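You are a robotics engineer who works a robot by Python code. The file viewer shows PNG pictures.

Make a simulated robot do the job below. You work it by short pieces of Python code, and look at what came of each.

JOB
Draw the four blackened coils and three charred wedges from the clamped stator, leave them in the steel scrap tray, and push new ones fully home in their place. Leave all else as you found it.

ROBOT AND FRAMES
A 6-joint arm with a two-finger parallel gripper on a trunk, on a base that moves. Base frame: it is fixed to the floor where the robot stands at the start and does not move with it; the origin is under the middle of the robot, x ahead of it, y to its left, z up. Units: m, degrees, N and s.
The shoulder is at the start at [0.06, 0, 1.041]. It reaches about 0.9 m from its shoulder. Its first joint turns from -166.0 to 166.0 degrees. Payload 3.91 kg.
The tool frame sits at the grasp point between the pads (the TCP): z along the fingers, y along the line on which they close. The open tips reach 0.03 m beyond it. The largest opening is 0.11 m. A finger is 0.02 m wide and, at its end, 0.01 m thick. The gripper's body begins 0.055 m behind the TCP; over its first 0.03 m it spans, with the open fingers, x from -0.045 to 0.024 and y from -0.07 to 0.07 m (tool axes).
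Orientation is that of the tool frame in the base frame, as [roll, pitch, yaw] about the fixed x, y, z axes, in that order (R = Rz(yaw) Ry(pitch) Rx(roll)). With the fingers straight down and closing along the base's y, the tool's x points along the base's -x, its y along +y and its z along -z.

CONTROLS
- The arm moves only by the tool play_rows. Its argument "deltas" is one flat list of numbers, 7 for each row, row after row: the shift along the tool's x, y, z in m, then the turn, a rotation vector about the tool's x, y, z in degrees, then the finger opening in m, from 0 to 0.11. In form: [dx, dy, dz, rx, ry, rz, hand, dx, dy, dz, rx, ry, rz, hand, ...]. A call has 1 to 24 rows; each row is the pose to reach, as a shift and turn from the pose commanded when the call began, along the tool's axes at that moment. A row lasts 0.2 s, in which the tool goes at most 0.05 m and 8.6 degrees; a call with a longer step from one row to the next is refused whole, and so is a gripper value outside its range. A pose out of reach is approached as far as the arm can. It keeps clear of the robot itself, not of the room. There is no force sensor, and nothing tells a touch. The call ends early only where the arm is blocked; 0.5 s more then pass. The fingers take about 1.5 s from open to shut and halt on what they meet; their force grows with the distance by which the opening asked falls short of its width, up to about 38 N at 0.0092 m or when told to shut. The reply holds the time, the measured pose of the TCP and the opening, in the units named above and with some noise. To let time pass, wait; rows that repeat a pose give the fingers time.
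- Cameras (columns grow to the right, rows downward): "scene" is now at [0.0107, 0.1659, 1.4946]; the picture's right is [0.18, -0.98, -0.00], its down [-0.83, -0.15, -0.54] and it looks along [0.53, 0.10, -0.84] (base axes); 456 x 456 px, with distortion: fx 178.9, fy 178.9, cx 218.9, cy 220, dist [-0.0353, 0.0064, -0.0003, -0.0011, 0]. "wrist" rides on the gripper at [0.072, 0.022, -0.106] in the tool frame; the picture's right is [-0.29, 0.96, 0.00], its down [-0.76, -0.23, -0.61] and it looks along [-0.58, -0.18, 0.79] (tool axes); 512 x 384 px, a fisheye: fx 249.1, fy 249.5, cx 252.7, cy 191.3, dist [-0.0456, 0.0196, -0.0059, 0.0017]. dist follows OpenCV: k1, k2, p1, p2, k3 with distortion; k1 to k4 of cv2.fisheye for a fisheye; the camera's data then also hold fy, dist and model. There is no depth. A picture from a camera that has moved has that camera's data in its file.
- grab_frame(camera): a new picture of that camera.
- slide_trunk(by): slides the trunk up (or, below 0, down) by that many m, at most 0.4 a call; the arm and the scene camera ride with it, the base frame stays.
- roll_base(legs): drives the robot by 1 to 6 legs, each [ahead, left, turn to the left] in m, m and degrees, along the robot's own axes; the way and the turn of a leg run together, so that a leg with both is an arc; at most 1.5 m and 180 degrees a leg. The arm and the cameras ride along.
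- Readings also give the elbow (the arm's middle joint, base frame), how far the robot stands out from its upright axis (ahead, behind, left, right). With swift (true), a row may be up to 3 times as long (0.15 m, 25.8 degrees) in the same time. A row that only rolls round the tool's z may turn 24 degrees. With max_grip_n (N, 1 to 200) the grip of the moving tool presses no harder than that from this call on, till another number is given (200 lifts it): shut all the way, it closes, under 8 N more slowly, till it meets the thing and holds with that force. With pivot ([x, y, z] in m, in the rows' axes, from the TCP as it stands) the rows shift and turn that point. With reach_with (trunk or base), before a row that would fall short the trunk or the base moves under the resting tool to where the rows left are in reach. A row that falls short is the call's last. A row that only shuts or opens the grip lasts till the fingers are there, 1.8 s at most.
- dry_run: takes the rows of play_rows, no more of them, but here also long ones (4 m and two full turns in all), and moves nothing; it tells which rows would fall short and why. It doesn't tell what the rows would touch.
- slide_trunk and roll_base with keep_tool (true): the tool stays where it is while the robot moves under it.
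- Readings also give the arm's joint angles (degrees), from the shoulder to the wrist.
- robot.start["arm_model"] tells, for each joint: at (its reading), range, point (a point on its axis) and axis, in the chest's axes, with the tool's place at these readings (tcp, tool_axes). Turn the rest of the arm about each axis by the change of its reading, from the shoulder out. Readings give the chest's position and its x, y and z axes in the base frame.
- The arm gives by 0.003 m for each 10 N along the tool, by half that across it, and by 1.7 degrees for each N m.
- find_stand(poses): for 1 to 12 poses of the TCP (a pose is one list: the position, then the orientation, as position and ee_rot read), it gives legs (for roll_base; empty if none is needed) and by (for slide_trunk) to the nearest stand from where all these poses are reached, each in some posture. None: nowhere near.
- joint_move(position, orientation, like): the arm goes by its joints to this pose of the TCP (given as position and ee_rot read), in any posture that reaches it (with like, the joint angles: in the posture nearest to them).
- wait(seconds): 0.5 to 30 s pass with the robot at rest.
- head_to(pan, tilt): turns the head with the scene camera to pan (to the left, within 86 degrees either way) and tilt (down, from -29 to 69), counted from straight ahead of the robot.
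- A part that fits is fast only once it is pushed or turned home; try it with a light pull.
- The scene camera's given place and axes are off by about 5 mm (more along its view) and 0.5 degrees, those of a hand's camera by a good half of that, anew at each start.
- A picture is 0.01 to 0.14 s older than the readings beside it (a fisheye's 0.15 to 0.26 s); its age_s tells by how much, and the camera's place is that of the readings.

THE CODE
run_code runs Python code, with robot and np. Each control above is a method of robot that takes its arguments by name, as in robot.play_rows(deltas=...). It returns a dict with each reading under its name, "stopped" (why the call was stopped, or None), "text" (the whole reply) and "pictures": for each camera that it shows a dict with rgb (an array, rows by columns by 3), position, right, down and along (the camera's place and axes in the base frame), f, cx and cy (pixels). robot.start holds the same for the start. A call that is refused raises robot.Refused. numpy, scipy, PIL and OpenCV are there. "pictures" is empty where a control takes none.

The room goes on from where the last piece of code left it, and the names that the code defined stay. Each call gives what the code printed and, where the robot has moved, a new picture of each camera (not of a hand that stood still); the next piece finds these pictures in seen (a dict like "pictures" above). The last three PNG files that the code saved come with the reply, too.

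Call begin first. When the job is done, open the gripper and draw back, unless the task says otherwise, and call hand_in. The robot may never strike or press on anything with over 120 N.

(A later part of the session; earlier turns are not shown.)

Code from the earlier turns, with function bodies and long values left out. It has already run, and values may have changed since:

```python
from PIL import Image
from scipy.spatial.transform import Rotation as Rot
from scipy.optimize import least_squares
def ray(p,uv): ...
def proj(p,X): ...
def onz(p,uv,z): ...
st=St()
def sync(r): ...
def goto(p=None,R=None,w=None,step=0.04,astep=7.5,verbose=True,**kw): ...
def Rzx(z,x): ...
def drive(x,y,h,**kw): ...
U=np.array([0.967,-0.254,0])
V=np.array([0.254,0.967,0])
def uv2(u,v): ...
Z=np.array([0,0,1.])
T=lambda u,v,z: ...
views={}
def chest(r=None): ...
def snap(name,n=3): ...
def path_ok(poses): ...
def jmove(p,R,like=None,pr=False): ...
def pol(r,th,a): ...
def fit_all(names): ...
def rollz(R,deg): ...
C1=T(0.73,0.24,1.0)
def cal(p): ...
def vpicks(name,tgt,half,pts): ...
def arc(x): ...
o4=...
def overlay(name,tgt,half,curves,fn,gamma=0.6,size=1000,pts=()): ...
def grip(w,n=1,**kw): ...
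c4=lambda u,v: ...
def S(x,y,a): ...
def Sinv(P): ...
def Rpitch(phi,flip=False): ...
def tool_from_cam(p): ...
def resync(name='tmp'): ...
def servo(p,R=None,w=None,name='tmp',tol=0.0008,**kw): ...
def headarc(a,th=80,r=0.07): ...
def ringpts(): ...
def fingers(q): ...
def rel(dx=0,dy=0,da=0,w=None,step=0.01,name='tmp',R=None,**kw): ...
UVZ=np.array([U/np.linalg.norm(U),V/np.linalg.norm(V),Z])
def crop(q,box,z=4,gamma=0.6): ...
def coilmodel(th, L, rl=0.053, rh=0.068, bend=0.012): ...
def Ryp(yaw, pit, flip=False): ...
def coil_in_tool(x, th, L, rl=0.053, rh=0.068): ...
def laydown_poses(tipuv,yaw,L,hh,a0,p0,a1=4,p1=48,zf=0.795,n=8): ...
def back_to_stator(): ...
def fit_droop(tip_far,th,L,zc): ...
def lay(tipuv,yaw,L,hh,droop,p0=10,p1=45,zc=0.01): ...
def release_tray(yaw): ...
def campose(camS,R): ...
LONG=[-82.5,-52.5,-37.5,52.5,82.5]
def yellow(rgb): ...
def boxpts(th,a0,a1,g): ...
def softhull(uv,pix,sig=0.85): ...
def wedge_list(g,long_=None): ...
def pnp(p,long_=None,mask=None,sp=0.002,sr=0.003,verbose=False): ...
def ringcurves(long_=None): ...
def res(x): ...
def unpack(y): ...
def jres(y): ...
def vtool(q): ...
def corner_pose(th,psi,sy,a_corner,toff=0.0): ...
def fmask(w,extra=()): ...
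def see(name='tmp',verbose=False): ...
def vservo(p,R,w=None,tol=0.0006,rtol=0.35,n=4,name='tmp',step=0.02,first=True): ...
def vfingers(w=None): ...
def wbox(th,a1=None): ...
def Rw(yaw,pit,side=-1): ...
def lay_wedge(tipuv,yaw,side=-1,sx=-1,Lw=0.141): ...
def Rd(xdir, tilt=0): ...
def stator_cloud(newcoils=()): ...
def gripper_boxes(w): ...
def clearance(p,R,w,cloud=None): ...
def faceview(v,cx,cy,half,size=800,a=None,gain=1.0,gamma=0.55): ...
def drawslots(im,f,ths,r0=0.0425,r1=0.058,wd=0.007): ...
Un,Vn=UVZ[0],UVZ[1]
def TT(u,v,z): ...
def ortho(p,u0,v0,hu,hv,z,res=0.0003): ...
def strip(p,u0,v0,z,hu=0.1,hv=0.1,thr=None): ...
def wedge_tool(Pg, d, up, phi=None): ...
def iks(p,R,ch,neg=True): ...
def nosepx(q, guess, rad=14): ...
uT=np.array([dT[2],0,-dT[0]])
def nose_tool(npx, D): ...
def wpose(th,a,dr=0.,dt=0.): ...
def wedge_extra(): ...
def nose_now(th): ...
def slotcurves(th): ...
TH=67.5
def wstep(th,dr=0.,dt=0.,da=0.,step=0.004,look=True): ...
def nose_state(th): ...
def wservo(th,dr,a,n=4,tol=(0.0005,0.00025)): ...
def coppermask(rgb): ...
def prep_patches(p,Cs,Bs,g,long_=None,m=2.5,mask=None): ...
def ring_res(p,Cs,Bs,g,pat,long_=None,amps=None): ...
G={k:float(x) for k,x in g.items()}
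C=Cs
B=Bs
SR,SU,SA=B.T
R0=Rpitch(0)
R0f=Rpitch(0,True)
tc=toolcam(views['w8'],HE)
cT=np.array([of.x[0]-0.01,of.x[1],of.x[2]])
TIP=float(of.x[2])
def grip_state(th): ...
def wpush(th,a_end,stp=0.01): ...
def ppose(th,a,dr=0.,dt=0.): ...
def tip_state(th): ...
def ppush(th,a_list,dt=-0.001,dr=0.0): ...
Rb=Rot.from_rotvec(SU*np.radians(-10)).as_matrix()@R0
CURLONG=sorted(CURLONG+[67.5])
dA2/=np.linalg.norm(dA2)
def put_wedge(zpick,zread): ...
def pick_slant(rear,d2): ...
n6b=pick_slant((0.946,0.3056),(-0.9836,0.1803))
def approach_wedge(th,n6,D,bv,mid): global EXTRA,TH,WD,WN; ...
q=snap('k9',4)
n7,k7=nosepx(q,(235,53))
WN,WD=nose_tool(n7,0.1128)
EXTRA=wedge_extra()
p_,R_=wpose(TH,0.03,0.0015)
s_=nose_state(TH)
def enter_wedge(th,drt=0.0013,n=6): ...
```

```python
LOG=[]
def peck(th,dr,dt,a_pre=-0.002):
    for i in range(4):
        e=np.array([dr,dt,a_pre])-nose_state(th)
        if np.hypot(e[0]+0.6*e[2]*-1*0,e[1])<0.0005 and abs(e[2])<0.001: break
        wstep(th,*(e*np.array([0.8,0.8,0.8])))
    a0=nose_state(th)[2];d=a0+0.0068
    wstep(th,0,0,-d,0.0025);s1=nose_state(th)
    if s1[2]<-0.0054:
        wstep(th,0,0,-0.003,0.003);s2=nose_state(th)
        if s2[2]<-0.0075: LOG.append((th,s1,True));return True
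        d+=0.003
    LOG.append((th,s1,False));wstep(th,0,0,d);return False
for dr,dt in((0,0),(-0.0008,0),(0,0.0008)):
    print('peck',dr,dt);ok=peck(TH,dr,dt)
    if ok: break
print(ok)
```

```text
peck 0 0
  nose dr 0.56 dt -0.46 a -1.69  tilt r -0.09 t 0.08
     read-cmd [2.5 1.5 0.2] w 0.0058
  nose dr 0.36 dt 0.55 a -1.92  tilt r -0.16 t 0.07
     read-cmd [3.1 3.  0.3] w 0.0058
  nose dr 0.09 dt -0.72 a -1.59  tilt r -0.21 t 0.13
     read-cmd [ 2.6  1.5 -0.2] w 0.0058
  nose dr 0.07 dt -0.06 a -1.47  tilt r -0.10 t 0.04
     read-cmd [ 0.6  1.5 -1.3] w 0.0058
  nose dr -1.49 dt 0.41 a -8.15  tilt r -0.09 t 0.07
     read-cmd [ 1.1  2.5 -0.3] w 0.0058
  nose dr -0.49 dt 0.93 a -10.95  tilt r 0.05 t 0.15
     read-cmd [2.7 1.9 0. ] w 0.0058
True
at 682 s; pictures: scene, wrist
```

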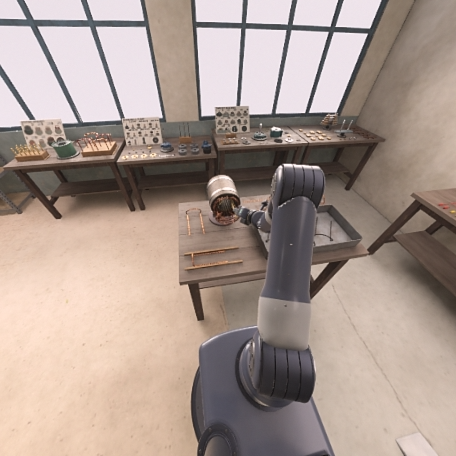

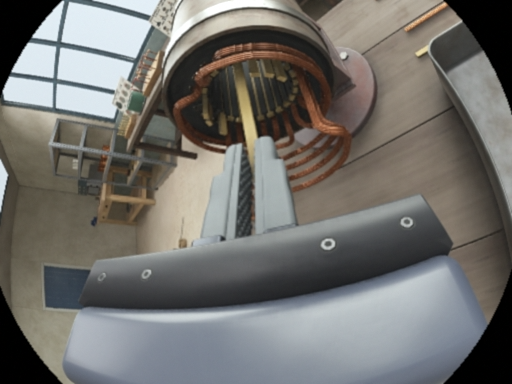

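```python
ok=wpush(TH,0.048,0.012);print(clearance(st.vp,st.vR,0.013))
def release_and_lineup(th):
    global EXTRA
    grip(0.013,2);EXTRA=[];a_rear=grip_state(th)[2]+0.044
    goto(st.p-st.R[:,2]*0.035,step=0.006,verbose=False);goto(st.p+SA*0.08,step=0.02,verbose=False)
    p_,R_=ppose(th,0.125,0,0)
    print(clearance(*ppose(th,0.03,0,0),0.0))
    mids=[(S(0,0.04,0.19),rollz(R0,-90))]
    assert path_ok(mids+[(p_+SA*0.02,R_),(p_,R_),ppose(th,0.02)])
    goto(*mids[0],w=0.0,verbose=False);goto(p_+SA*0.02,R_,w=0.0,verbose=False)
    v=see();EXTRA=[(proj(v,np.array([C+B@pol(G['rw'],th,a) for a in(0.0,0.03,0.06,0.095)])),12)]
    st.off=st.p-st.vp;st.offR=st.R@st.vR.T;v=vservo(p_,R_,n=2,tol=0.001)
    overlay(v,C+B@pol(0.035,th,0.035),0.06,ringcurves(CURLONG)+wbox(th,a_rear),'a.png',size=800)
if ok: release_and_lineup(TH)
```

```text
nose dr 0.00 dt 0.19 a -22.58  tilt r -0.12 t 0.16
     read-cmd [ 1.9  0.7 -0.7] w 0.0058
     grip [ 0.2 -0.1 90.3] lag 0.4
  nose dr -0.62 dt -0.12 a -35.58  tilt r -0.04 t -0.03
     read-cmd [ 1.9  1.1 -1.5] w 0.0058
     grip [-0.5 -0.1 77.3] lag -1.0
  nose dr -0.22 dt 0.05 a -45.93  tilt r 0.16 t 0.13
     read-cmd [ 1.9  0.8 -0.1] w 0.0058
     grip [-0.5 -0.2 67. ] lag 1.6
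  nose dr -1.04 dt -0.21 a -57.24  tilt r -0.12 t -0.00
     read-cmd [2.2 1.7 1.4] w 0.0058
     grip [-0.8 -0.2 55.7] lag 0.7
  nose dr 1.59 dt -0.08 a -66.11  tilt r 0.03 t -0.09
     read-cmd [ 2.2  0.2 -0.3] w 0.0058
     grip [ 1.5  0.1 46.8] lag -1.2
[ 51  81 120   9  22   8  22]
width 0.0127
[23 53 58  7 21 10 21]
[  5.1  63.8   0.  108.6  -3.9 -83.3   1.1]
[  9.4  64.9   0.  104.3  -8.3 -80.1  39.7]
[  9.   65.2   0.  100.7  -8.  -76.9  40.1]
[  7.3  69.9   0.   79.9  -7.  -60.8  41.6]
min |j5| 48.6
  vs err [-1.19  0.71 -0.08] [-0.3  -0.   -0.07]
  vs err [1.56 0.02 0.32] [ 0.25  0.1  -0.04]
at 703 s; pictures: scene, wrist, a.png
```

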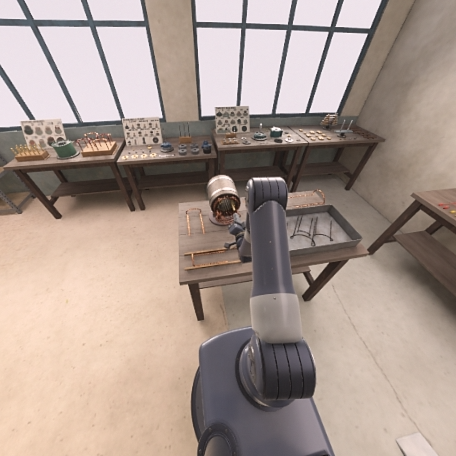

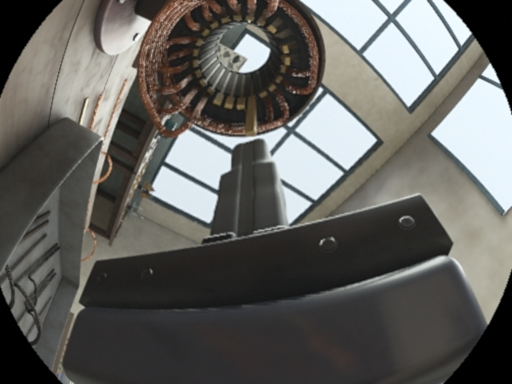

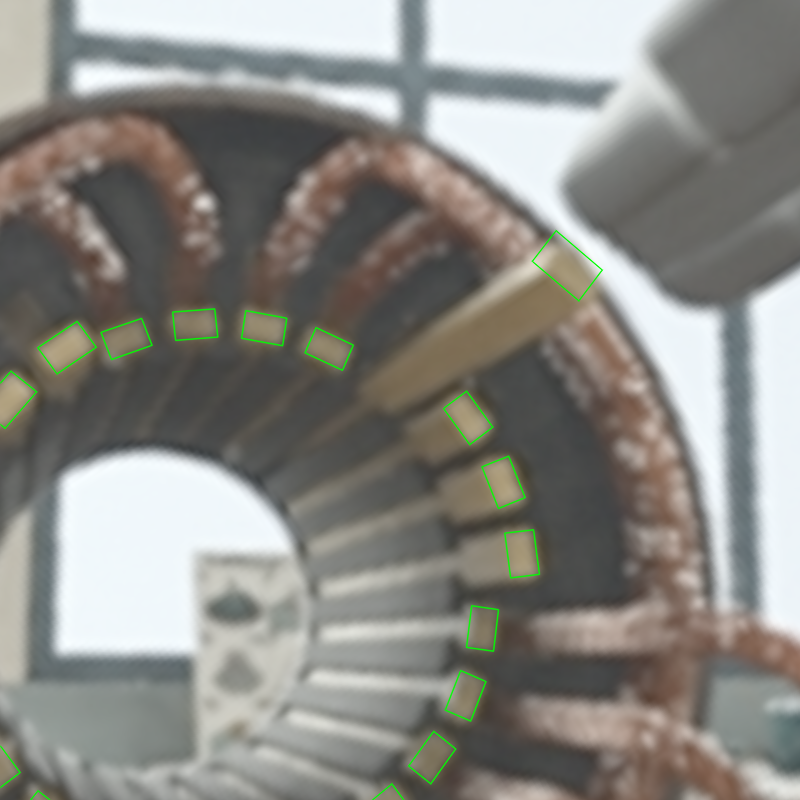

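```python
EXTRA=[(proj(tc,np.array([[0,0,TIP+t] for t in(0,0.03,0.06)])),11)]
goto(st.p-SA*0.025,step=0.008,verbose=False);see()
ppush(TH,[0.08,0.06,0.04,0.028,0.023,0.0205,0.018],dt=-0.002,dr=-0.001)
goto(st.p+SA*0.05,step=0.01,verbose=False);EXTRA=[]
goto(S(-0.03,0.04,0.09),Rb,w=0.06,step=0.02,verbose=False)
CURLONG=sorted(CURLONG+[37.5]);v=see('h2',True)
overlay(v,S(0.035,0.022,0.012),0.035,ringcurves(CURLONG),'a.png',size=700);
```

```text
cmd a 80.0 tip [-0.2 -1.5 80. ] lag -0.0 read-cmd [ 3.   2.2 -1.4]
cmd a 60.0 tip [-1.7 -1.3 60.6] lag 0.6 read-cmd [1.5 1.2 0.6]
cmd a 40.0 tip [-1.5 -2.6 39.9] lag -0.1 read-cmd [ 1.1  1.1 -0.7]
cmd a 28.0 tip [-0.7 -2.7 28.2] lag 0.2 read-cmd [0.5 1.5 0.1]
cmd a 23.0 tip [-0.4 -1.7 22.6] lag -0.4 read-cmd [1.8 1.3 1.6]
cmd a 20.5 tip [-0.4 -1.6 22.5] lag 2.0 read-cmd [2.1 1.3 3.9]
cmd a 18.0 tip [-0.4 -1.6 22.5] lag 4.5 read-cmd [2.4 1.4 6.4]
pnp [-0.7   0.42  0.12  0.15  3.31  3.96] rms 0.44 [(-22, 14, 6), (-7, 18, 11), (7, 16, 4), (22, 15, 6), (97, 12, 10), (172, 18, 6), (187, 19, 7), (262, 12, 6), (-82, 21, 4), (-52, 26, 4), (-37, 30, 8), (37, 33, 6), (52, 25, 7), (67, 22, 11), (82, 29, 14)]
at 721 s; pictures: scene, wrist, a.png
```

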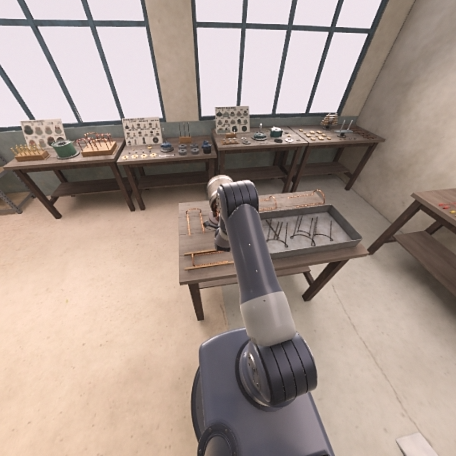

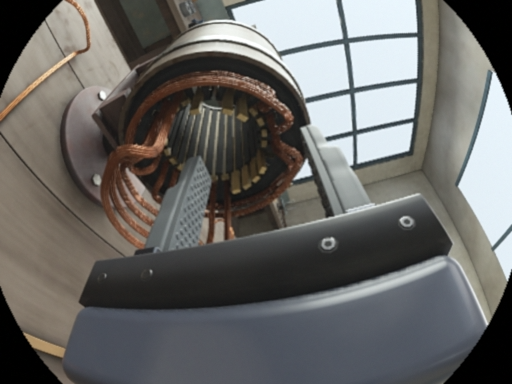

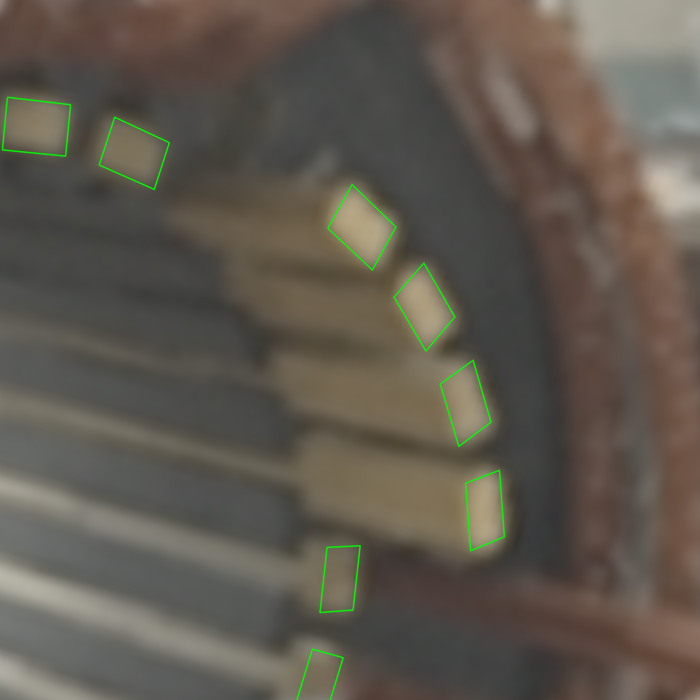

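```python
goto(T(0.97,0.25,1.08),rollz(R0,-90),w=0.022,verbose=False)
r=jmove(T(0.98,0.25,1.08),Rd(U),[0,20,0,110,0,60,0],True)
r=drive(*uv2(1.345,0.50),165);r=robot.slide_trunk(by=1.04-chest()[0][2],keep_tool=True);sync(r);resync()
RC=Rd(V)
P_=[(T(0.75,0.50,1.0),Rd(U+V)),(TT(0.63,0.475,0.93),RC),(TT(0.627,0.475,0.81),RC)]
if path_ok(P_):
    goto(*P_[0],verbose=False);goto(*P_[1],w=0.06);q=snap('k7');v=cal(q)
    im,Ug,Vg=ortho(v,0.60,0.55,0.13,0.17,0.788,0.0004);Image.fromarray(np.clip(im,0,255).astype(np.uint8)).save('a.png')
    print(strip(v,0.625,0.48,0.788,0.025,0.1))
```

```text
[ 6.7 27.8  0.  90.3  0.6 62.  -6.6] [[0.969, 0.251, 1.082], [0.934, 0.262, 1.043], [0.915, 0.271, 1.017], [0.911, 0.275, 1.006], [0.922, 0.273, 1.011], [0.946, 0.264, 1.036], [0.98, 0.25, 1.08]]
t=727.6 pos=[ 1.0118 -0.0077  1.0794] rot=[-179.7    0.   -14.6] w=0.0221 j=[6.5, 27.7, 0.0, 90.3, 0.3, 61.9, -6.4] stop=None err [ 0.6 -0.5 -0.6]
t=730.1 pos=[0.9672 0.3017 1.0832] rot=[179.9   0.1 -15. ] w=0.0221 j=[5.2, 27.6, 0.0, 90.3, 0.1, 62.0, -5.0] stop=None [  1.4279   0.1432 165.6   ]
[  0.1  42.2   0.   64.9   0.   72.9 -45. ]
[ -2.1  67.8   0.   29.5   0.   82.6 -87.9]
[ -2.1  77.6   0.   30.9   0.   71.5 -87.9]
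min |j5| 71.5
t=737.0 pos=[0.7295 0.3001 0.9288] rot=[179.8  -0.1  75.6] w=0.0602 j=[-2.1, 67.5, 0.0, 30.2, 0.0, 82.5, -88.2] stop=None err [-0.5  0.7 -1.2]
{'rear': array([0.6271, 0.4004]), 'nose': array([0.6287, 0.5573]), 'd': array([0.0102, 0.9999]), 'L': np.float64(0.15692369212439886), 'w': np.float64(0.007906645473370727), 'ends': (343, 280)}
at 737 s; pictures: scene, wrist, a.png
```

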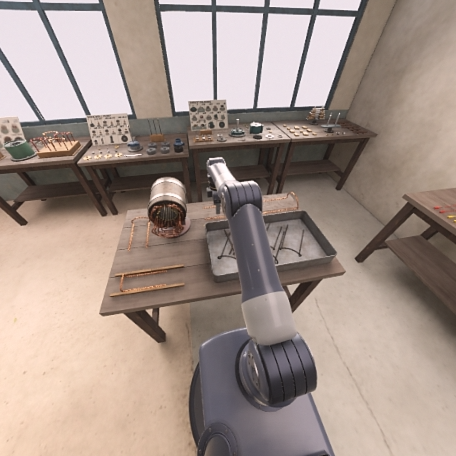

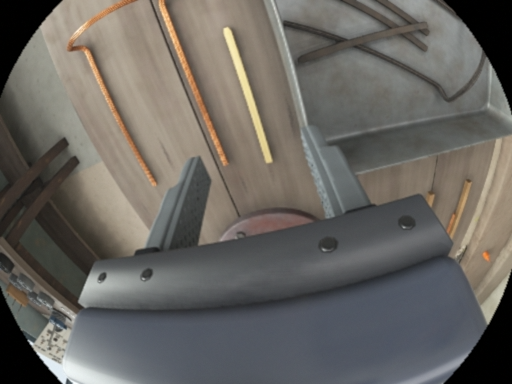

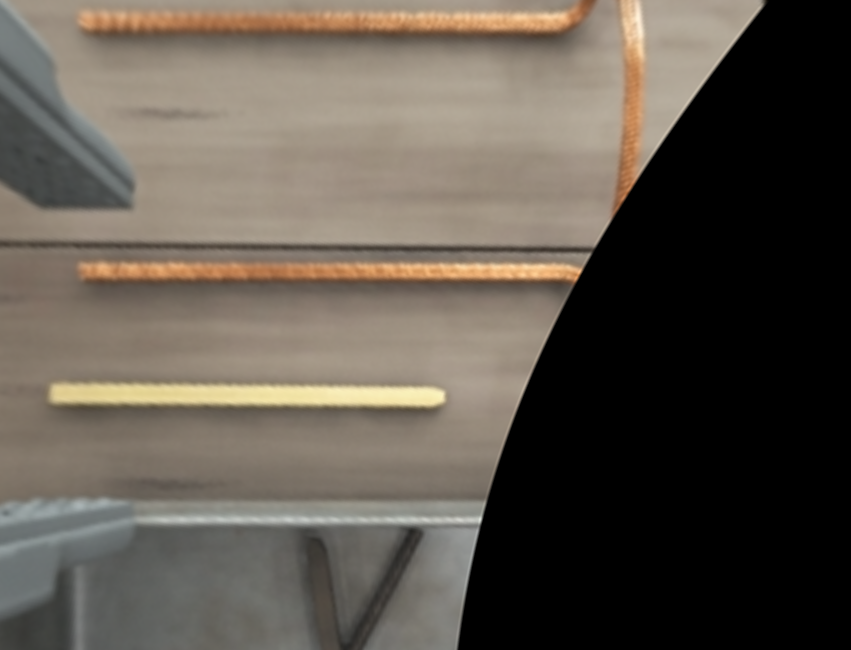

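```python
t6=np.radians(6);RC2=Rzx(-Z*np.cos(t6)+Un*np.sin(t6),-Vn-0.01*Un);mid=TT(0.628,0.479,0.7865)
pC=mid-RC2[:,2]*TIP
P_=[(TT(0.70,0.50,0.96),Rd(U)),(TT(0.66,0.49,0.94),Rd(-V)),(pC-RC2[:,2]*0.09,RC2),(pC,RC2)]
print(clearance(pC,RC2,0.015))
if path_ok(P_):
    goto(*P_[0],w=0.015,verbose=False);goto(*P_[1],verbose=False);goto(*P_[2],step=0.02,verbose=False);goto(pC-RC2[:,2]*0.03,step=0.01)
    q=snap('k7');v=cal(q);tp,tR=vtool(v);print(UVZ@(tp+tR@[0,0,TIP]),UVZ@(tp+tR@[0,0,TIP+0.03]));s_=strip(v,0.628,0.43,0.788,0.012,0.035);print(s_)
```

```text
[129 103  48 180 152 182 153]
[ 0.1 52.2  0.  54.1  0.  73.6 -0.1]
[-0.8 60.5  0.  42.   0.  77.4 90.8]
[-1.7 79.9  0.  10.   0.2 96.  92.3]
[-1.7 83.   0.  19.1  0.2 83.8 92.2]
min |j5| 73.6
t=745.6 pos=[0.7223 0.3049 0.8401] rot=[-174.     0.3 -105.2] w=0.0150 j=[-1.8, 81.6, 0.0, 17.1, 0.1, 87.3, 92.3] stop=None err [-1.2 -0.3 -1.1]
[0.6255 0.4775 0.8145] [0.6287 0.4776 0.7846]
{'rear': array([0.6277, 0.4649]), 'nose': array([0.6271, 0.3998]), 'd': array([-0.0094, -1.    ]), 'L': np.float64(0.06513674467446809), 'w': np.float64(0.008237746646407482), 'ends': (372, 378)}
at 746 s; pictures: scene, wrist
```

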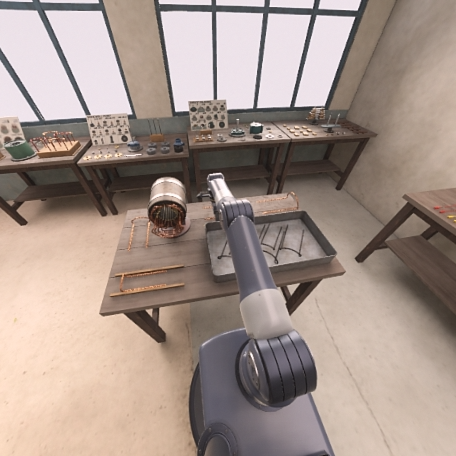

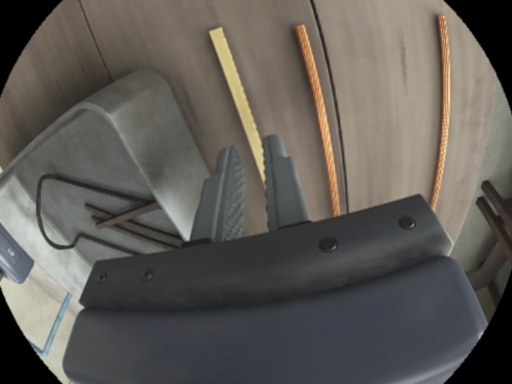

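```python
tip=tp+tR@[0,0,TIP];e=TT(0.6278,0.478,0.786)-tip
goto(st.p+e,step=0.005,verbose=False);q=snap('k7');tp,tR=vtool(cal(q));print(UVZ@(tp+tR@[0,0,TIP]),q['rp']-st.p)
grip(0.0,2);zpick=st.p[2];zread=q['rp'][2]
if st.last['width']>0.004:
    goto(st.p+Z*0.03-Un*0.002,step=0.008,verbose=False);goto(TT(0.64,0.485,0.93),Rd(-V),step=0.015,verbose=False)
    goto(TT(0.80,0.46,0.96),Rd(U-V*0.5),step=0.03,verbose=False);goto(TT(0.88,0.36,0.94),Rd(-dA2),step=0.03)
    q=put_wedge(zpick,zread);s_=strip(cal(q),0.87,0.32,0.788,0.09,0.04);print(s_)
```

```text
[0.6285 0.4781 0.7859] [-0.0015 -0.0001  0.0003]
width 0.0062
t=756.3 pos=[0.9408 0.1225 0.9371] rot=[-179.9    0.2  -24.7] w=0.0062 j=[-19.2, 33.0, 0.0, 92.7, -0.1, 54.0, 29.4] stop=None err [-1.8 -2.1 -2.9]
[ 44  41 137 138 107 124  91]
dz -0.0015999999999999348 w 0.0062
width 0.0199
{'rear': array([0.9453, 0.3063]), 'nose': array([0.8232, 0.329 ]), 'd': array([-0.983 ,  0.1836]), 'L': np.float64(0.12415344557171606), 'w': np.float64(0.007079465221062177), 'ends': (95, 342)}
at 763 s; pictures: scene, wrist
```

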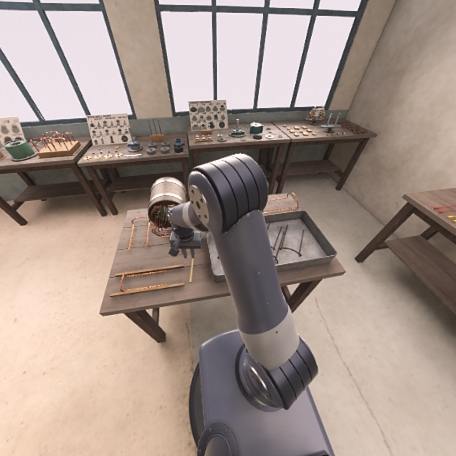

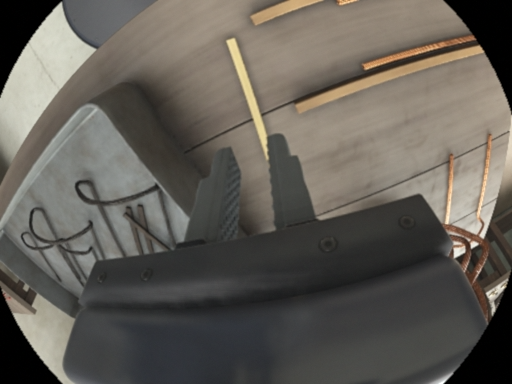

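```python
n6c=pick_slant(s_['rear'],s_['d'])
v=cal(views['k5']);tp,tR=vtool(v);Dc=np.linalg.norm((onz(v,nosepx(views['k5'],n6c)[0],0.789)-(tp+tR@cT))[:2])+0.003;print(Dc)
TH=-67.5;WN,WD=nose_tool(n6c,Dc);print(WN,WD,(WN-cT)@uT);EXTRA=wedge_extra()
goto(st.p+Z*0.10+Un*0.03,step=0.02,verbose=False)
goto(T(1.03,0.45,1.03),Ryp(0,10),step=0.025,verbose=False)
r=drive(*uv2(1.46,0.20),165);r=robot.slide_trunk(by=0.02,keep_tool=True);sync(r);resync()
p_,R_=wpose(TH,0.04,0.0)
assert path_ok([(p_+SA*0.10,R_),(p_,R_),wpose(TH,-0.07)])
goto(p_+SA*0.10,R_,verbose=False);er=B@pol(1,TH,0);goto(p_+SA*0.03+er*0.07,R_,step=0.02,verbose=False)
q=snap('k9',4);n7,k7=nosepx(q,n6c);print(n7,k7,n6c);Image.fromarray(np.hstack([crop(views[k],(205,35,275,145),5,0.7) for k in('k6','k9')])).save('b.png')
```

```text
t=766.7 pos=[1.1229 0.0149 1.0613] rot=[-180.     0.1  -15.3] w=0.0199 j=[-31.7, 16.4, 0.0, 91.9, 0.0, 71.7, 31.7] stop=None [  1.5511   0.1103 164.7   ]
[-19.6  36.    0.  130.1  20.4 -66.8 115.1] [[0.998, 0.447, 1.082], [0.969, 0.419, 1.039], [0.949, 0.399, 1.011], [0.939, 0.389, 0.998], [0.941, 0.391, 0.998], [0.954, 0.403, 1.013], [0.98, 0.42, 1.039]]
t=774.0 pos=[1.0546 0.1568 1.0404] rot=[ 101.7  -29.5 -110.3] w=0.0199 j=[-19.4, 35.6, 0.0, 130.2, 20.0, -66.4, 115.0] stop=None err [ 0.3 -0.4  0.4]
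[-34.1  53.1   0.  100.8  64.2 -39.2 151. ]
[-34.1  66.5   0.   96.   55.7 -43.6 162.4]
[-34.1  68.9   0.   94.8  54.7 -44.3 163.8]
min |j5| 39.2
nose [0.796  0.3336 0.789 ] [237.7006  64.625 ] corner [0.9003 0.3149 0.7988]
move [ 0.0038 -0.0015 -0.014 ]
[0.9044 0.3139 0.7888] [234.2218  53.875 ]
[0.9051 0.3128 0.7846] [233.1926  50.625 ]
width 0.006
closed [233.0451  51.125 ] 0.20179184292441768 [0.9047 0.313  0.7849] [0.7969 0.3331 0.789 ]
lifted [241.0697  59.125 ] -0.5034611129256931 0.0056
0.11233195610556788
[0.0453 0.0039 0.1233] [0.4773 0.0306 0.8782] -0.010948961153719168
t=792.8 pos=[ 1.0191 -0.1216  1.0266] rot=[ 100.2   -0.1 -104.2] w=0.0056 j=[-12.3, 37.7, 0.0, 140.1, 11.5, -77.7, 90.2] stop=None [  1.4576  -0.1828 164.9   ]
[-19.8  54.9   0.  119.4  47.3 -74.7 105.8]
[-14.5  57.1   0.  102.3  46.  -63.5  95.1]
[-11.2  63.6   0.   80.3  49.6 -51.9  82.8]
min |j5| 51.9
[244.2969  75.125 ] 0.16111535523300055 [241.0697  59.125 ]
at 798 s; pictures: scene, wrist, b.png
```

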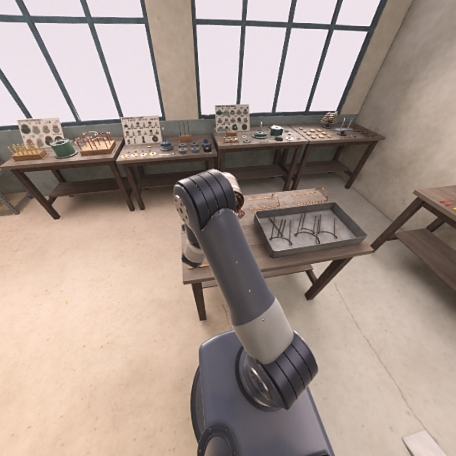

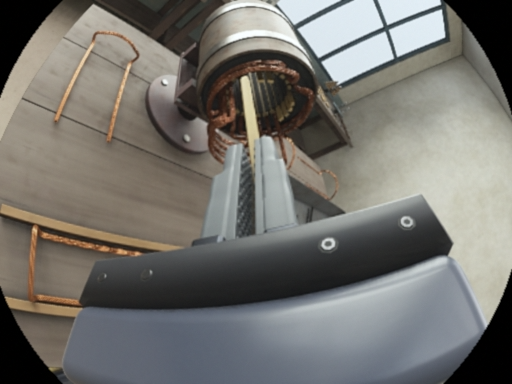

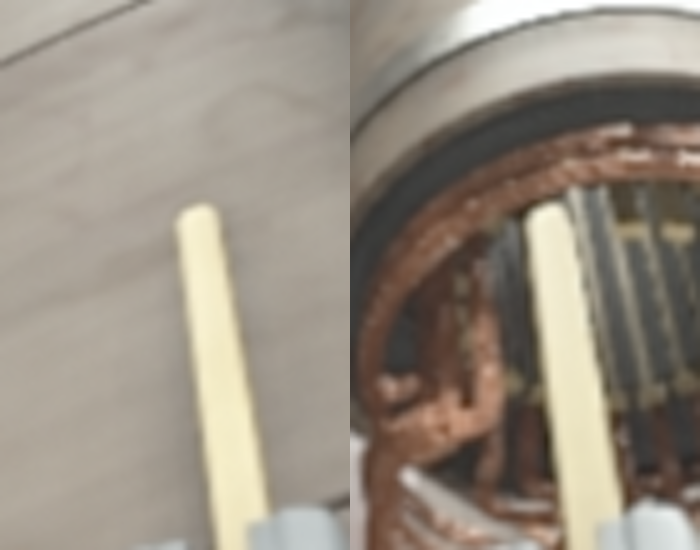

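```python
def nose_sphere(npx,D):
    r_=ray(tc,npx);g0=cT+uT*0.0018;o_=tc['position']-g0;b_=o_@r_;t=-b_+np.sqrt(b_*b_-(o_@o_-D*D));P=tc['position']+r_*t
    d=(P-g0)/D;u_=np.array([d[2],0,-d[0]]);P=P-u_*0.001;d=P-g0;return P,d/np.linalg.norm(d)
n7b,_=nosepx(views['k6'],(244,75));print(n7b)
WN,WD=nose_sphere(n7,0.1123);print(WN,WD,np.degrees(np.arctan2(WD[0],WD[2])));EXTRA=wedge_extra()
p_,R_=wpose(TH,0.045,0.0);print(clearance(p_,R_,0.006),clearance(*wpose(TH,-0.065),0.013))
assert path_ok([(p_+SA*0.03,R_),(p_,R_),wpose(TH,-0.07)])
goto(p_+SA*0.03,R_,step=0.02,astep=4,verbose=False);see();st.off=st.p-st.vp;st.offR=st.R@st.vR.T
v=vservo(p_,R_,tol=0.001,n=3);nose_now(TH)
s_=nose_state(TH);wstep(TH,-s_[0],-s_[1],0.008-s_[2],0.008)
wservo(TH,0.0,0.004,n=3,tol=(0.0006,0.0004))
overlay(st.v,S(-0.02,0.01,0.005),0.045,ringcurves(CURLONG)+slotcurves(TH),'a.png',size=800,pts=[st.vp+st.vR@WN]);
```

```text
[243.6185  75.625 ]
[0.0283 0.0014 0.13  ] [0.3299 0.0086 0.944 ] 19.26063058731358
[141 171 179  66  81  72  87] [37 67 93  6  1 12 28]
[-11.8  58.3   0.  111.6  31.1 -74.3 106.8]
[-10.8  58.9   0.  106.3  30.7 -70.2 104.5]
[ -8.   64.3   0.   84.   32.3 -55.1  95.6]
min |j5| 55.1
  vs err [-2.11 -0.87  1.18] [-0.02  0.07  0.14]
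  vs err [-0.56 -0.52 -0.62] [-0.04 -0.07  0.18]
  nose dr -0.12 dt 0.67 a 45.59  tilt r 0.08 t 0.01
  nose dr -0.48 dt -1.04 a 8.25  tilt r -0.04 t -0.02
     read-cmd [1.7 2.5 0.1] w 0.0056
  nose dr 0.46 dt 0.48 a 5.13  tilt r -0.10 t 0.28
     read-cmd [ 2.5  2.9 -0.1] w 0.0056
at 805 s; pictures: scene, wrist, a.png
```

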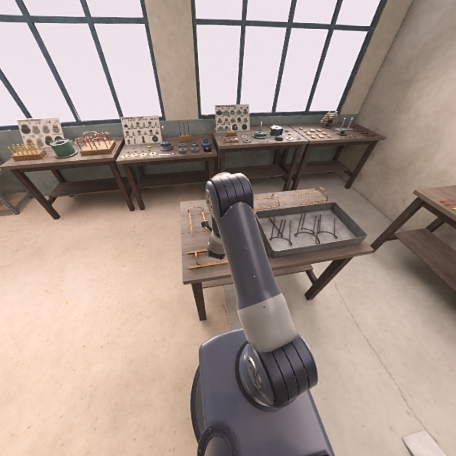

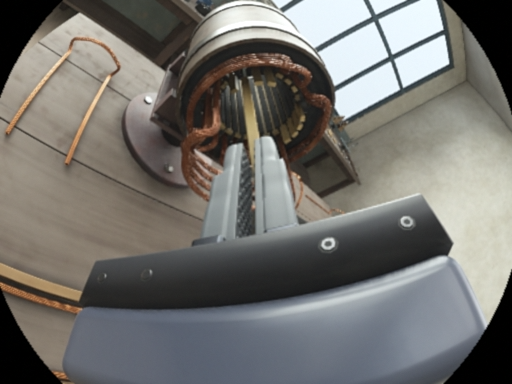

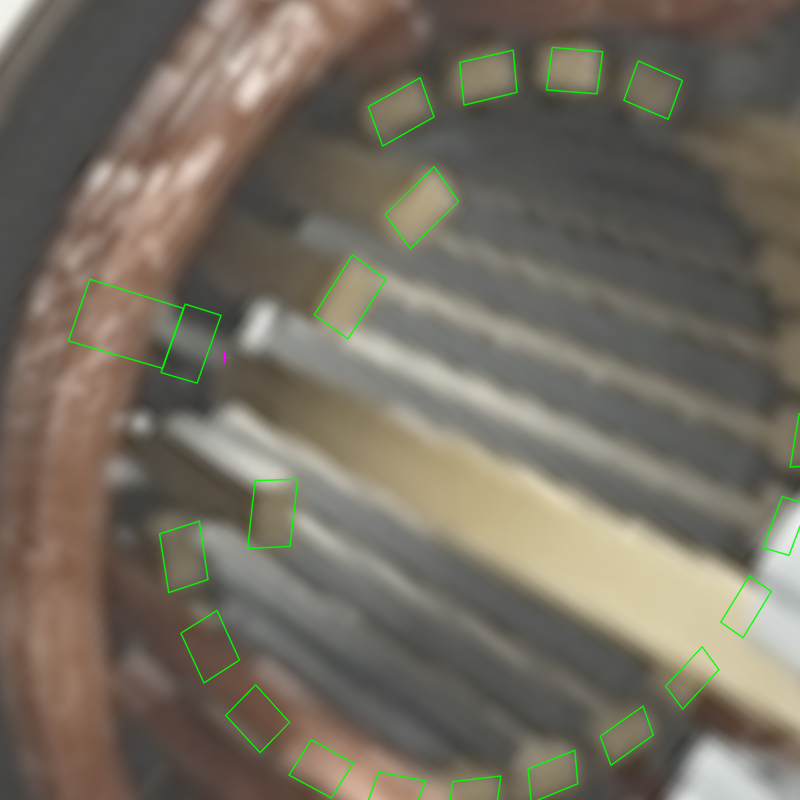

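```python
for dr,dt in((0,0),(-0.0008,0),(0.0008,0)):
    print('peck',dr,dt);ok=peck(TH,dr,dt,-0.0005)
    if ok: break
print(ok)
```

```text
peck 0 0
  nose dr -0.36 dt 1.14 a 1.06  tilt r -0.03 t 0.11
     read-cmd [3.3 4.4 0.2] w 0.0056
  nose dr 0.45 dt 0.08 a 0.11  tilt r -0.02 t 0.04
     read-cmd [2.6 4.2 1. ] w 0.0056
  nose dr -1.20 dt -0.87 a -0.34  tilt r -0.51 t 0.03
     read-cmd [2.2 3.3 7.9] w 0.0056
  nose dr -0.08 dt -0.76 a -0.58  tilt r -0.23 t 0.05
     read-cmd [1.5 3.1 0.3] w 0.0056
peck -0.0008 0
  nose dr -0.16 dt -0.54 a -0.23  tilt r 0.01 t -0.05
     read-cmd [ 1.7  2.6 -0.3] w 0.0056
  nose dr -1.66 dt 0.10 a -0.43  tilt r -0.05 t -0.04
     read-cmd [2.3 2.8 0.7] w 0.0056
  nose dr -1.35 dt 0.23 a -0.03  tilt r -0.09 t -0.01
     read-cmd [2.7 2.9 0.8] w 0.0056
  nose dr -0.62 dt 0.03 a -0.44  tilt r -0.18 t 0.01
     read-cmd [2.  2.5 0. ] w 0.0056
  nose dr -0.73 dt -0.69 a -0.33  tilt r -0.59 t -0.23
     read-cmd [1.7 4.2 8.4] w 0.0056
  nose dr 0.10 dt -1.05 a -0.47  tilt r -0.16 t 0.04
     read-cmd [1.9 1.6 1. ] w 0.0056
peck 0.0008 0
  nose dr 0.66 dt -1.00 a -0.19  tilt r -0.08 t -0.13
     read-cmd [1.8 1.1 1. ] w 0.0056
  nose dr 0.70 dt 0.09 a -0.47  tilt r -0.08 t -0.12
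     read-cmd [2.3 2.1 1.1] w 0.0056
  nose dr -0.53 dt 0.97 a -0.68  tilt r -0.65 t 0.03
     read-cmd [2.  3.  7.3] w 0.0056
  nose dr 0.49 dt 1.73 a -0.38  tilt r -0.04 t 0.05
     read-cmd [3.7 2.9 0.6] w 0.0056
False
at 821 s; pictures: scene, wrist
```

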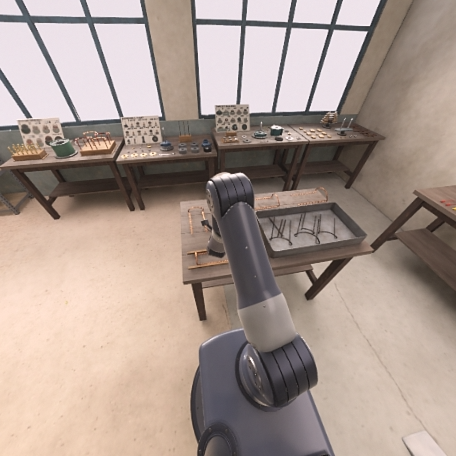

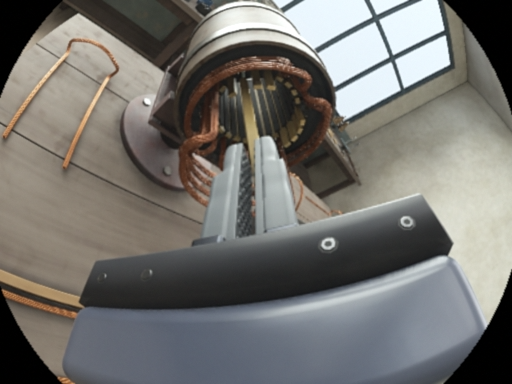

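```python
wstep(TH,0,0,0.05,0.008,False);wstep(TH,0.035,0,0,0.012,False);q=snap('k9',4);n8,k8=nosepx(q,n7);print(n8,k8,n7)
Image.fromarray(crop(q,(215,55,275,145),5,0.7)).save('b.png')
WN,WD=nose_sphere(n8,0.1160);print(WN,WD);EXTRA=wedge_extra()
wstep(TH,-0.035,0,0,0.012)
p_,R_=wpose(TH,0.03,0.0);st.off=st.p-st.vp;st.offR=st.R@st.vR.T;v=vservo(p_,R_,tol=0.001,n=2);nose_now(TH)
s_=nose_state(TH);wstep(TH,-s_[0],-s_[1],0.003-s_[2],0.008)
ok=peck(TH,0,0,-0.0005);print(ok)
```

```text
[242.3825  76.375 ] 0.16583526219171715 [244.2969  75.125 ]
[ 0.0269 -0.0011  0.1344] [ 0.307  -0.0132  0.9516]
  nose dr -2.19 dt -2.99 a 46.57  tilt r -1.45 t -1.33
     read-cmd [1.7 1.3 2. ] w 0.0056
  vs err [-0.07  0.26  1.15] [0.14 0.05 0.19]
  vs err [-0.83 -0.26  0.38] [0.11 0.08 0.12]
  nose dr -0.94 dt 0.35 a 29.65  tilt r -0.12 t -0.07
  nose dr 2.89 dt 1.44 a 2.76  tilt r 0.03 t -0.03
     read-cmd [ 1.3  2.6 -1.1] w 0.0056
  nose dr -0.51 dt 0.35 a -0.67  tilt r -0.06 t -0.07
     read-cmd [1.5 3.3 0.2] w 0.0056
  nose dr 0.19 dt -0.18 a -0.26  tilt r -0.12 t -0.07
     read-cmd [ 0.5  2.6 -1.2] w 0.0056
  nose dr -0.64 dt 1.01 a -5.79  tilt r -0.03 t 0.05
     read-cmd [2.7 5.1 0.4] w 0.0056
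  nose dr -0.49 dt 0.56 a -9.23  tilt r -0.03 t -0.03
     read-cmd [ 2.5  2.9 -0.2] w 0.0056
True
at 836 s; pictures: scene, wrist, b.png
```

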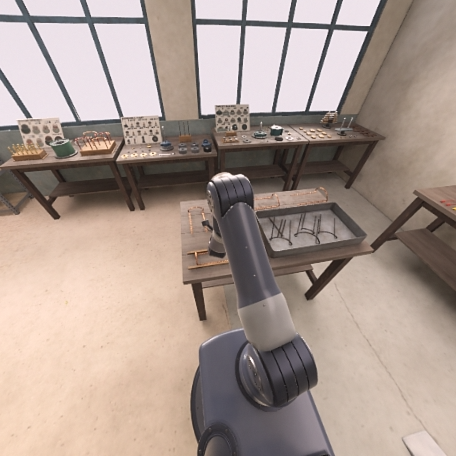

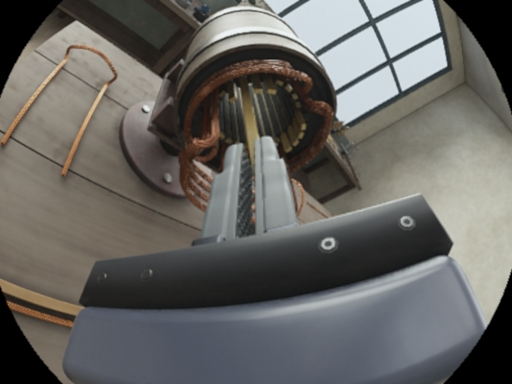

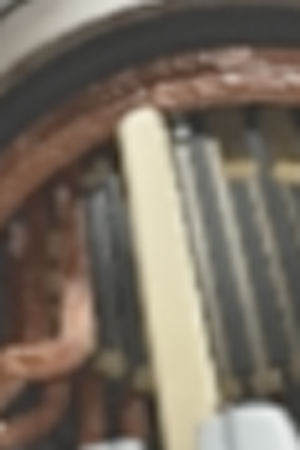

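```python
ok=wpush(TH,0.055,0.012);print(clearance(st.vp,st.vR,0.011))
def release_and_lineup(th,wopen=0.011):
    global EXTRA
    grip(wopen,2);EXTRA=[];a_rear=grip_state(th)[2]+0.041;er=B@pol(1,th,0)
    goto(st.p+SA*0.06+er*0.006,step=0.006,verbose=False);goto(st.p+SA*0.05,step=0.02,verbose=False)
    p_,R_=ppose(th,0.13,0,0)
    mids=[(S(0,0.04,0.19),rollz(R0,-90))]
    assert path_ok(mids+[(p_+SA*0.02,R_),(p_,R_),ppose(th,0.02)])
    goto(*mids[0],w=0.0,verbose=False);goto(p_+SA*0.02,R_,w=0.0,verbose=False)
    v=see();EXTRA=[(proj(v,np.array([C+B@pol(G['rw'],th,a) for a in(0.0,0.03,0.06,0.095)])),12)]
    st.off=st.p-st.vp;st.offR=st.R@st.vR.T;v=vservo(p_,R_,n=2,tol=0.001)
    overlay(v,C+B@pol(0.035,th,0.035),0.06,ringcurves(CURLONG)+wbox(th,a_rear),'a.png',size=700)
if ok: release_and_lineup(TH)
```

```text
nose dr 0.30 dt -0.23 a -20.48  tilt r -0.07 t -0.26
     read-cmd [1.2 4.4 1.2] w 0.0056
     grip [ 0.4  0.3 95.5] lag 0.8
  nose dr -1.05 dt -0.94 a -32.12  tilt r -0.13 t -0.07
     read-cmd [1.1 3.6 1.5] w 0.0056
     grip [-0.8 -0.8 83.9] lag 0.4
  nose dr 0.67 dt -0.37 a -43.49  tilt r 0.04 t 0.10
     read-cmd [0.6 2.4 2.3] w 0.0056
     grip [ 0.6 -0.6 72.5] lag 0.6
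  nose dr 1.62 dt 0.10 a -53.92  tilt r 0.07 t -0.02
     read-cmd [-0.9  3.7  4.1] w 0.0056
     grip [ 1.5  0.1 62.1] lag 1.6
  nose dr 1.75 dt 0.41 a -59.82  tilt r 0.13 t 0.00
     read-cmd [-1.   4.1  6.1] w 0.0056
     grip [ 1.5  0.4 56.2] lag 1.2
[45 75 99  7  2 22 29]
width 0.0105
[  9.   60.3   0.  110.5  -8.5 -81.8   2. ]
[  1.6  64.3   0.  106.9  -1.  -82.  -66.7]
[  1.5  64.6   0.  103.3  -1.  -78.8 -66.6]
[  1.3  69.    0.   81.8  -0.8 -61.7 -66.4]
min |j5| 61.7
  vs err [-0.51  0.16  0.02] [0.17 0.07 0.01]
at 856 s; pictures: scene, wrist, a.png
```

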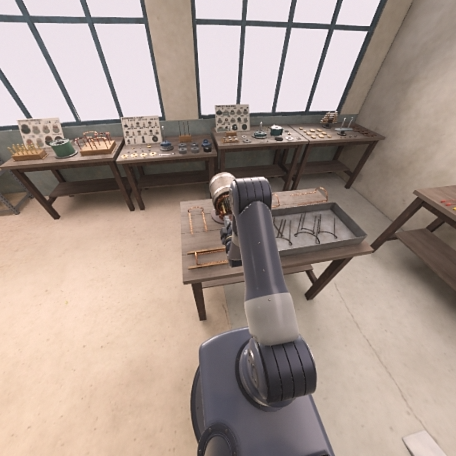

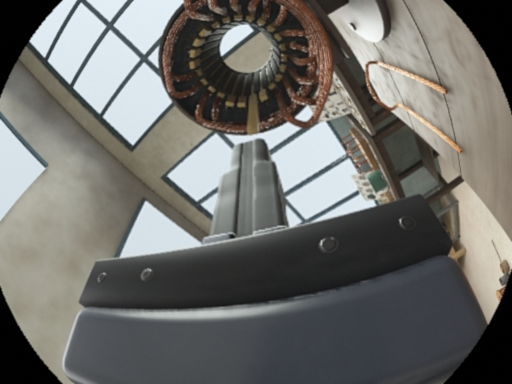

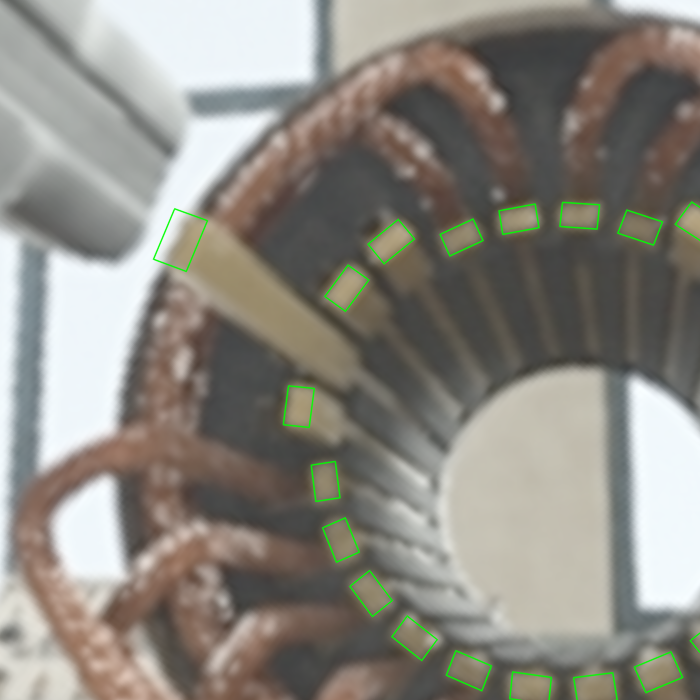

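```python
EXTRA=[(proj(tc,np.array([[0,0,TIP+t] for t in(0,0.03,0.06)])),11)]
goto(st.p-SA*0.025,step=0.008,verbose=False);see()
ppush(TH,[0.09,0.075,0.06,0.04,0.028,0.023,0.0205,0.018],dt=0.001,dr=0.0)
goto(st.p+SA*0.05,step=0.01,verbose=False);EXTRA=[]
Rbl=Rot.from_rotvec(SU*np.radians(10)).as_matrix()@R0f
goto(S(0.03,0.055,0.09),Rbl,w=0.06,step=0.02,verbose=False)
CURLONG=sorted(CURLONG+[-67.5]);v=see('h3',True)
overlay(v,S(-0.035,0.022,0.012),0.035,ringcurves(CURLONG),'a.png',size=700);
```

```text
cmd a 90.0 tip [ 1.2  0.9 92.6] lag 2.6 read-cmd [1.2 3.2 4.4]
cmd a 75.0 tip [ 0.1  0.8 75.6] lag 0.6 read-cmd [1.3 3.9 1.9]
cmd a 60.0 tip [-0.4  0.6 59.3] lag -0.7 read-cmd [2.7 2.6 0.8]
cmd a 40.0 tip [-0.2  0.8 39.9] lag -0.1 read-cmd [1.8 4.3 1.4]
cmd a 28.0 tip [-0.9 -0.2 27.9] lag -0.1 read-cmd [1.4 1.4 1.5]
cmd a 23.0 tip [-0.3  1.3 23.2] lag 0.2 read-cmd [1.9 2.6 2.3]
cmd a 20.5 tip [-0.1  1.2 23.1] lag 2.6 read-cmd [1.8 2.6 4.7]
cmd a 18.0 tip [-0.1  1.2 23. ] lag 5.0 read-cmd [2.  2.7 7.1]
pnp [ 1.37  0.76 -0.22  4.49 -5.36 -5.39] rms 0.45 [(-22, 16, 7), (-7, 19, 12), (7, 17, 10), (22, 9, 0), (97, 10, 7), (172, 17, 6), (187, 21, 12), (202, 23, 15), (217, 16, 15), (232, 18, 15), (-52, 28, 9), (-37, 28, 11), (37, 25, 10), (52, 28, 9), (67, 26, 9), (82, 26, 10)]
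at 874 s; pictures: scene, wrist, a.png
```

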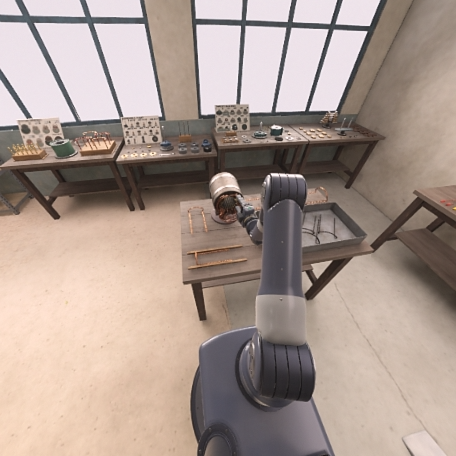

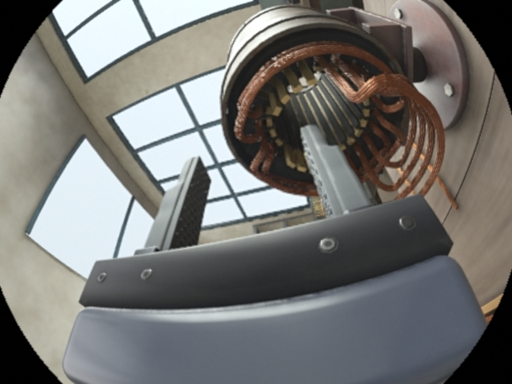

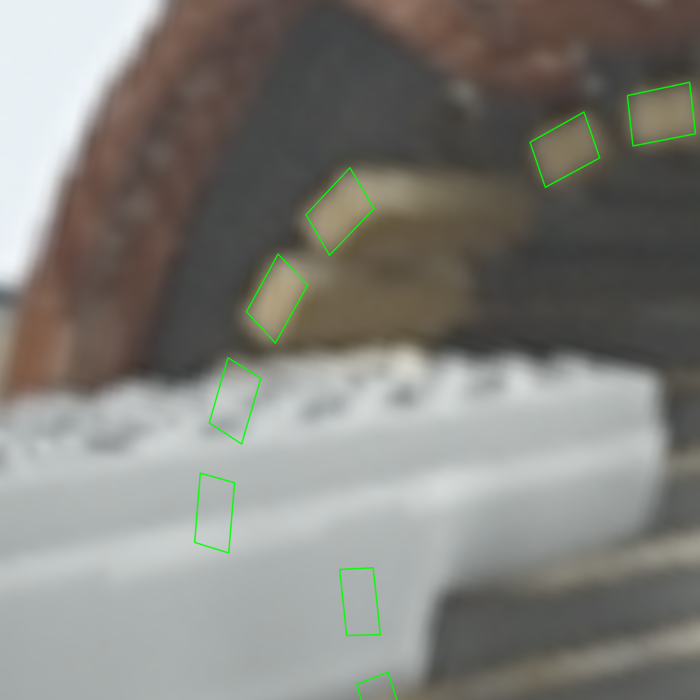

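```python
grip(0.10,2);v=see('h3',False)
overlay(v,S(-0.035,0.022,0.012),0.035,ringcurves(CURLONG),'a.png',size=600);
VP={n:pnp(views[n],LONG,fmask(0.11)) for n in('t2','s0','g2','f1','g1')}
def curve_res2(curve,obs):
    out=[]
    for n,uv in obs:
        c=proj(VP[n],curve);i=np.argmin(np.linalg.norm(c-uv,axis=1));i=min(max(i,1),len(c)-2)
        t=c[i+1]-c[i-1];t/=np.linalg.norm(t);d=uv-c[i];out.append(t[0]*d[1]-t[1]*d[0])
    return np.array(out)
o=least_squares(lambda x:curve_res2(arc(x),o4),[0.068,0.084,0,0],x_scale=0.001,diff_step=1e-3);print(o.x,np.std(o.fun));h4=o.x
for pts in ([(300,597),(400,563),(500,553),(600,560),(700,587)],[(300,552),(400,512),(500,500),(600,508),(700,537)],[(300,500),(400,465),(500,450),(600,458),(700,487)],[(350,430),(420,409),(500,405),(580,410),(650,432)]):
    ob=vpicks('t2',C1,0.11,pts)
    o=least_squares(lambda x:curve_res2(arc([h4[0],x[0],h4[2],h4[3]]),ob),[0.05],x_scale=0.001);print(o.x)
```

```text
width 0.1002
[ 0.0706  0.0814  0.0008 -0.0005] 0.9915157634511995
[0.0809]
[0.0678]
[0.0539]
[0.0404]
at 876 s; pictures: scene, wrist, a.png
```

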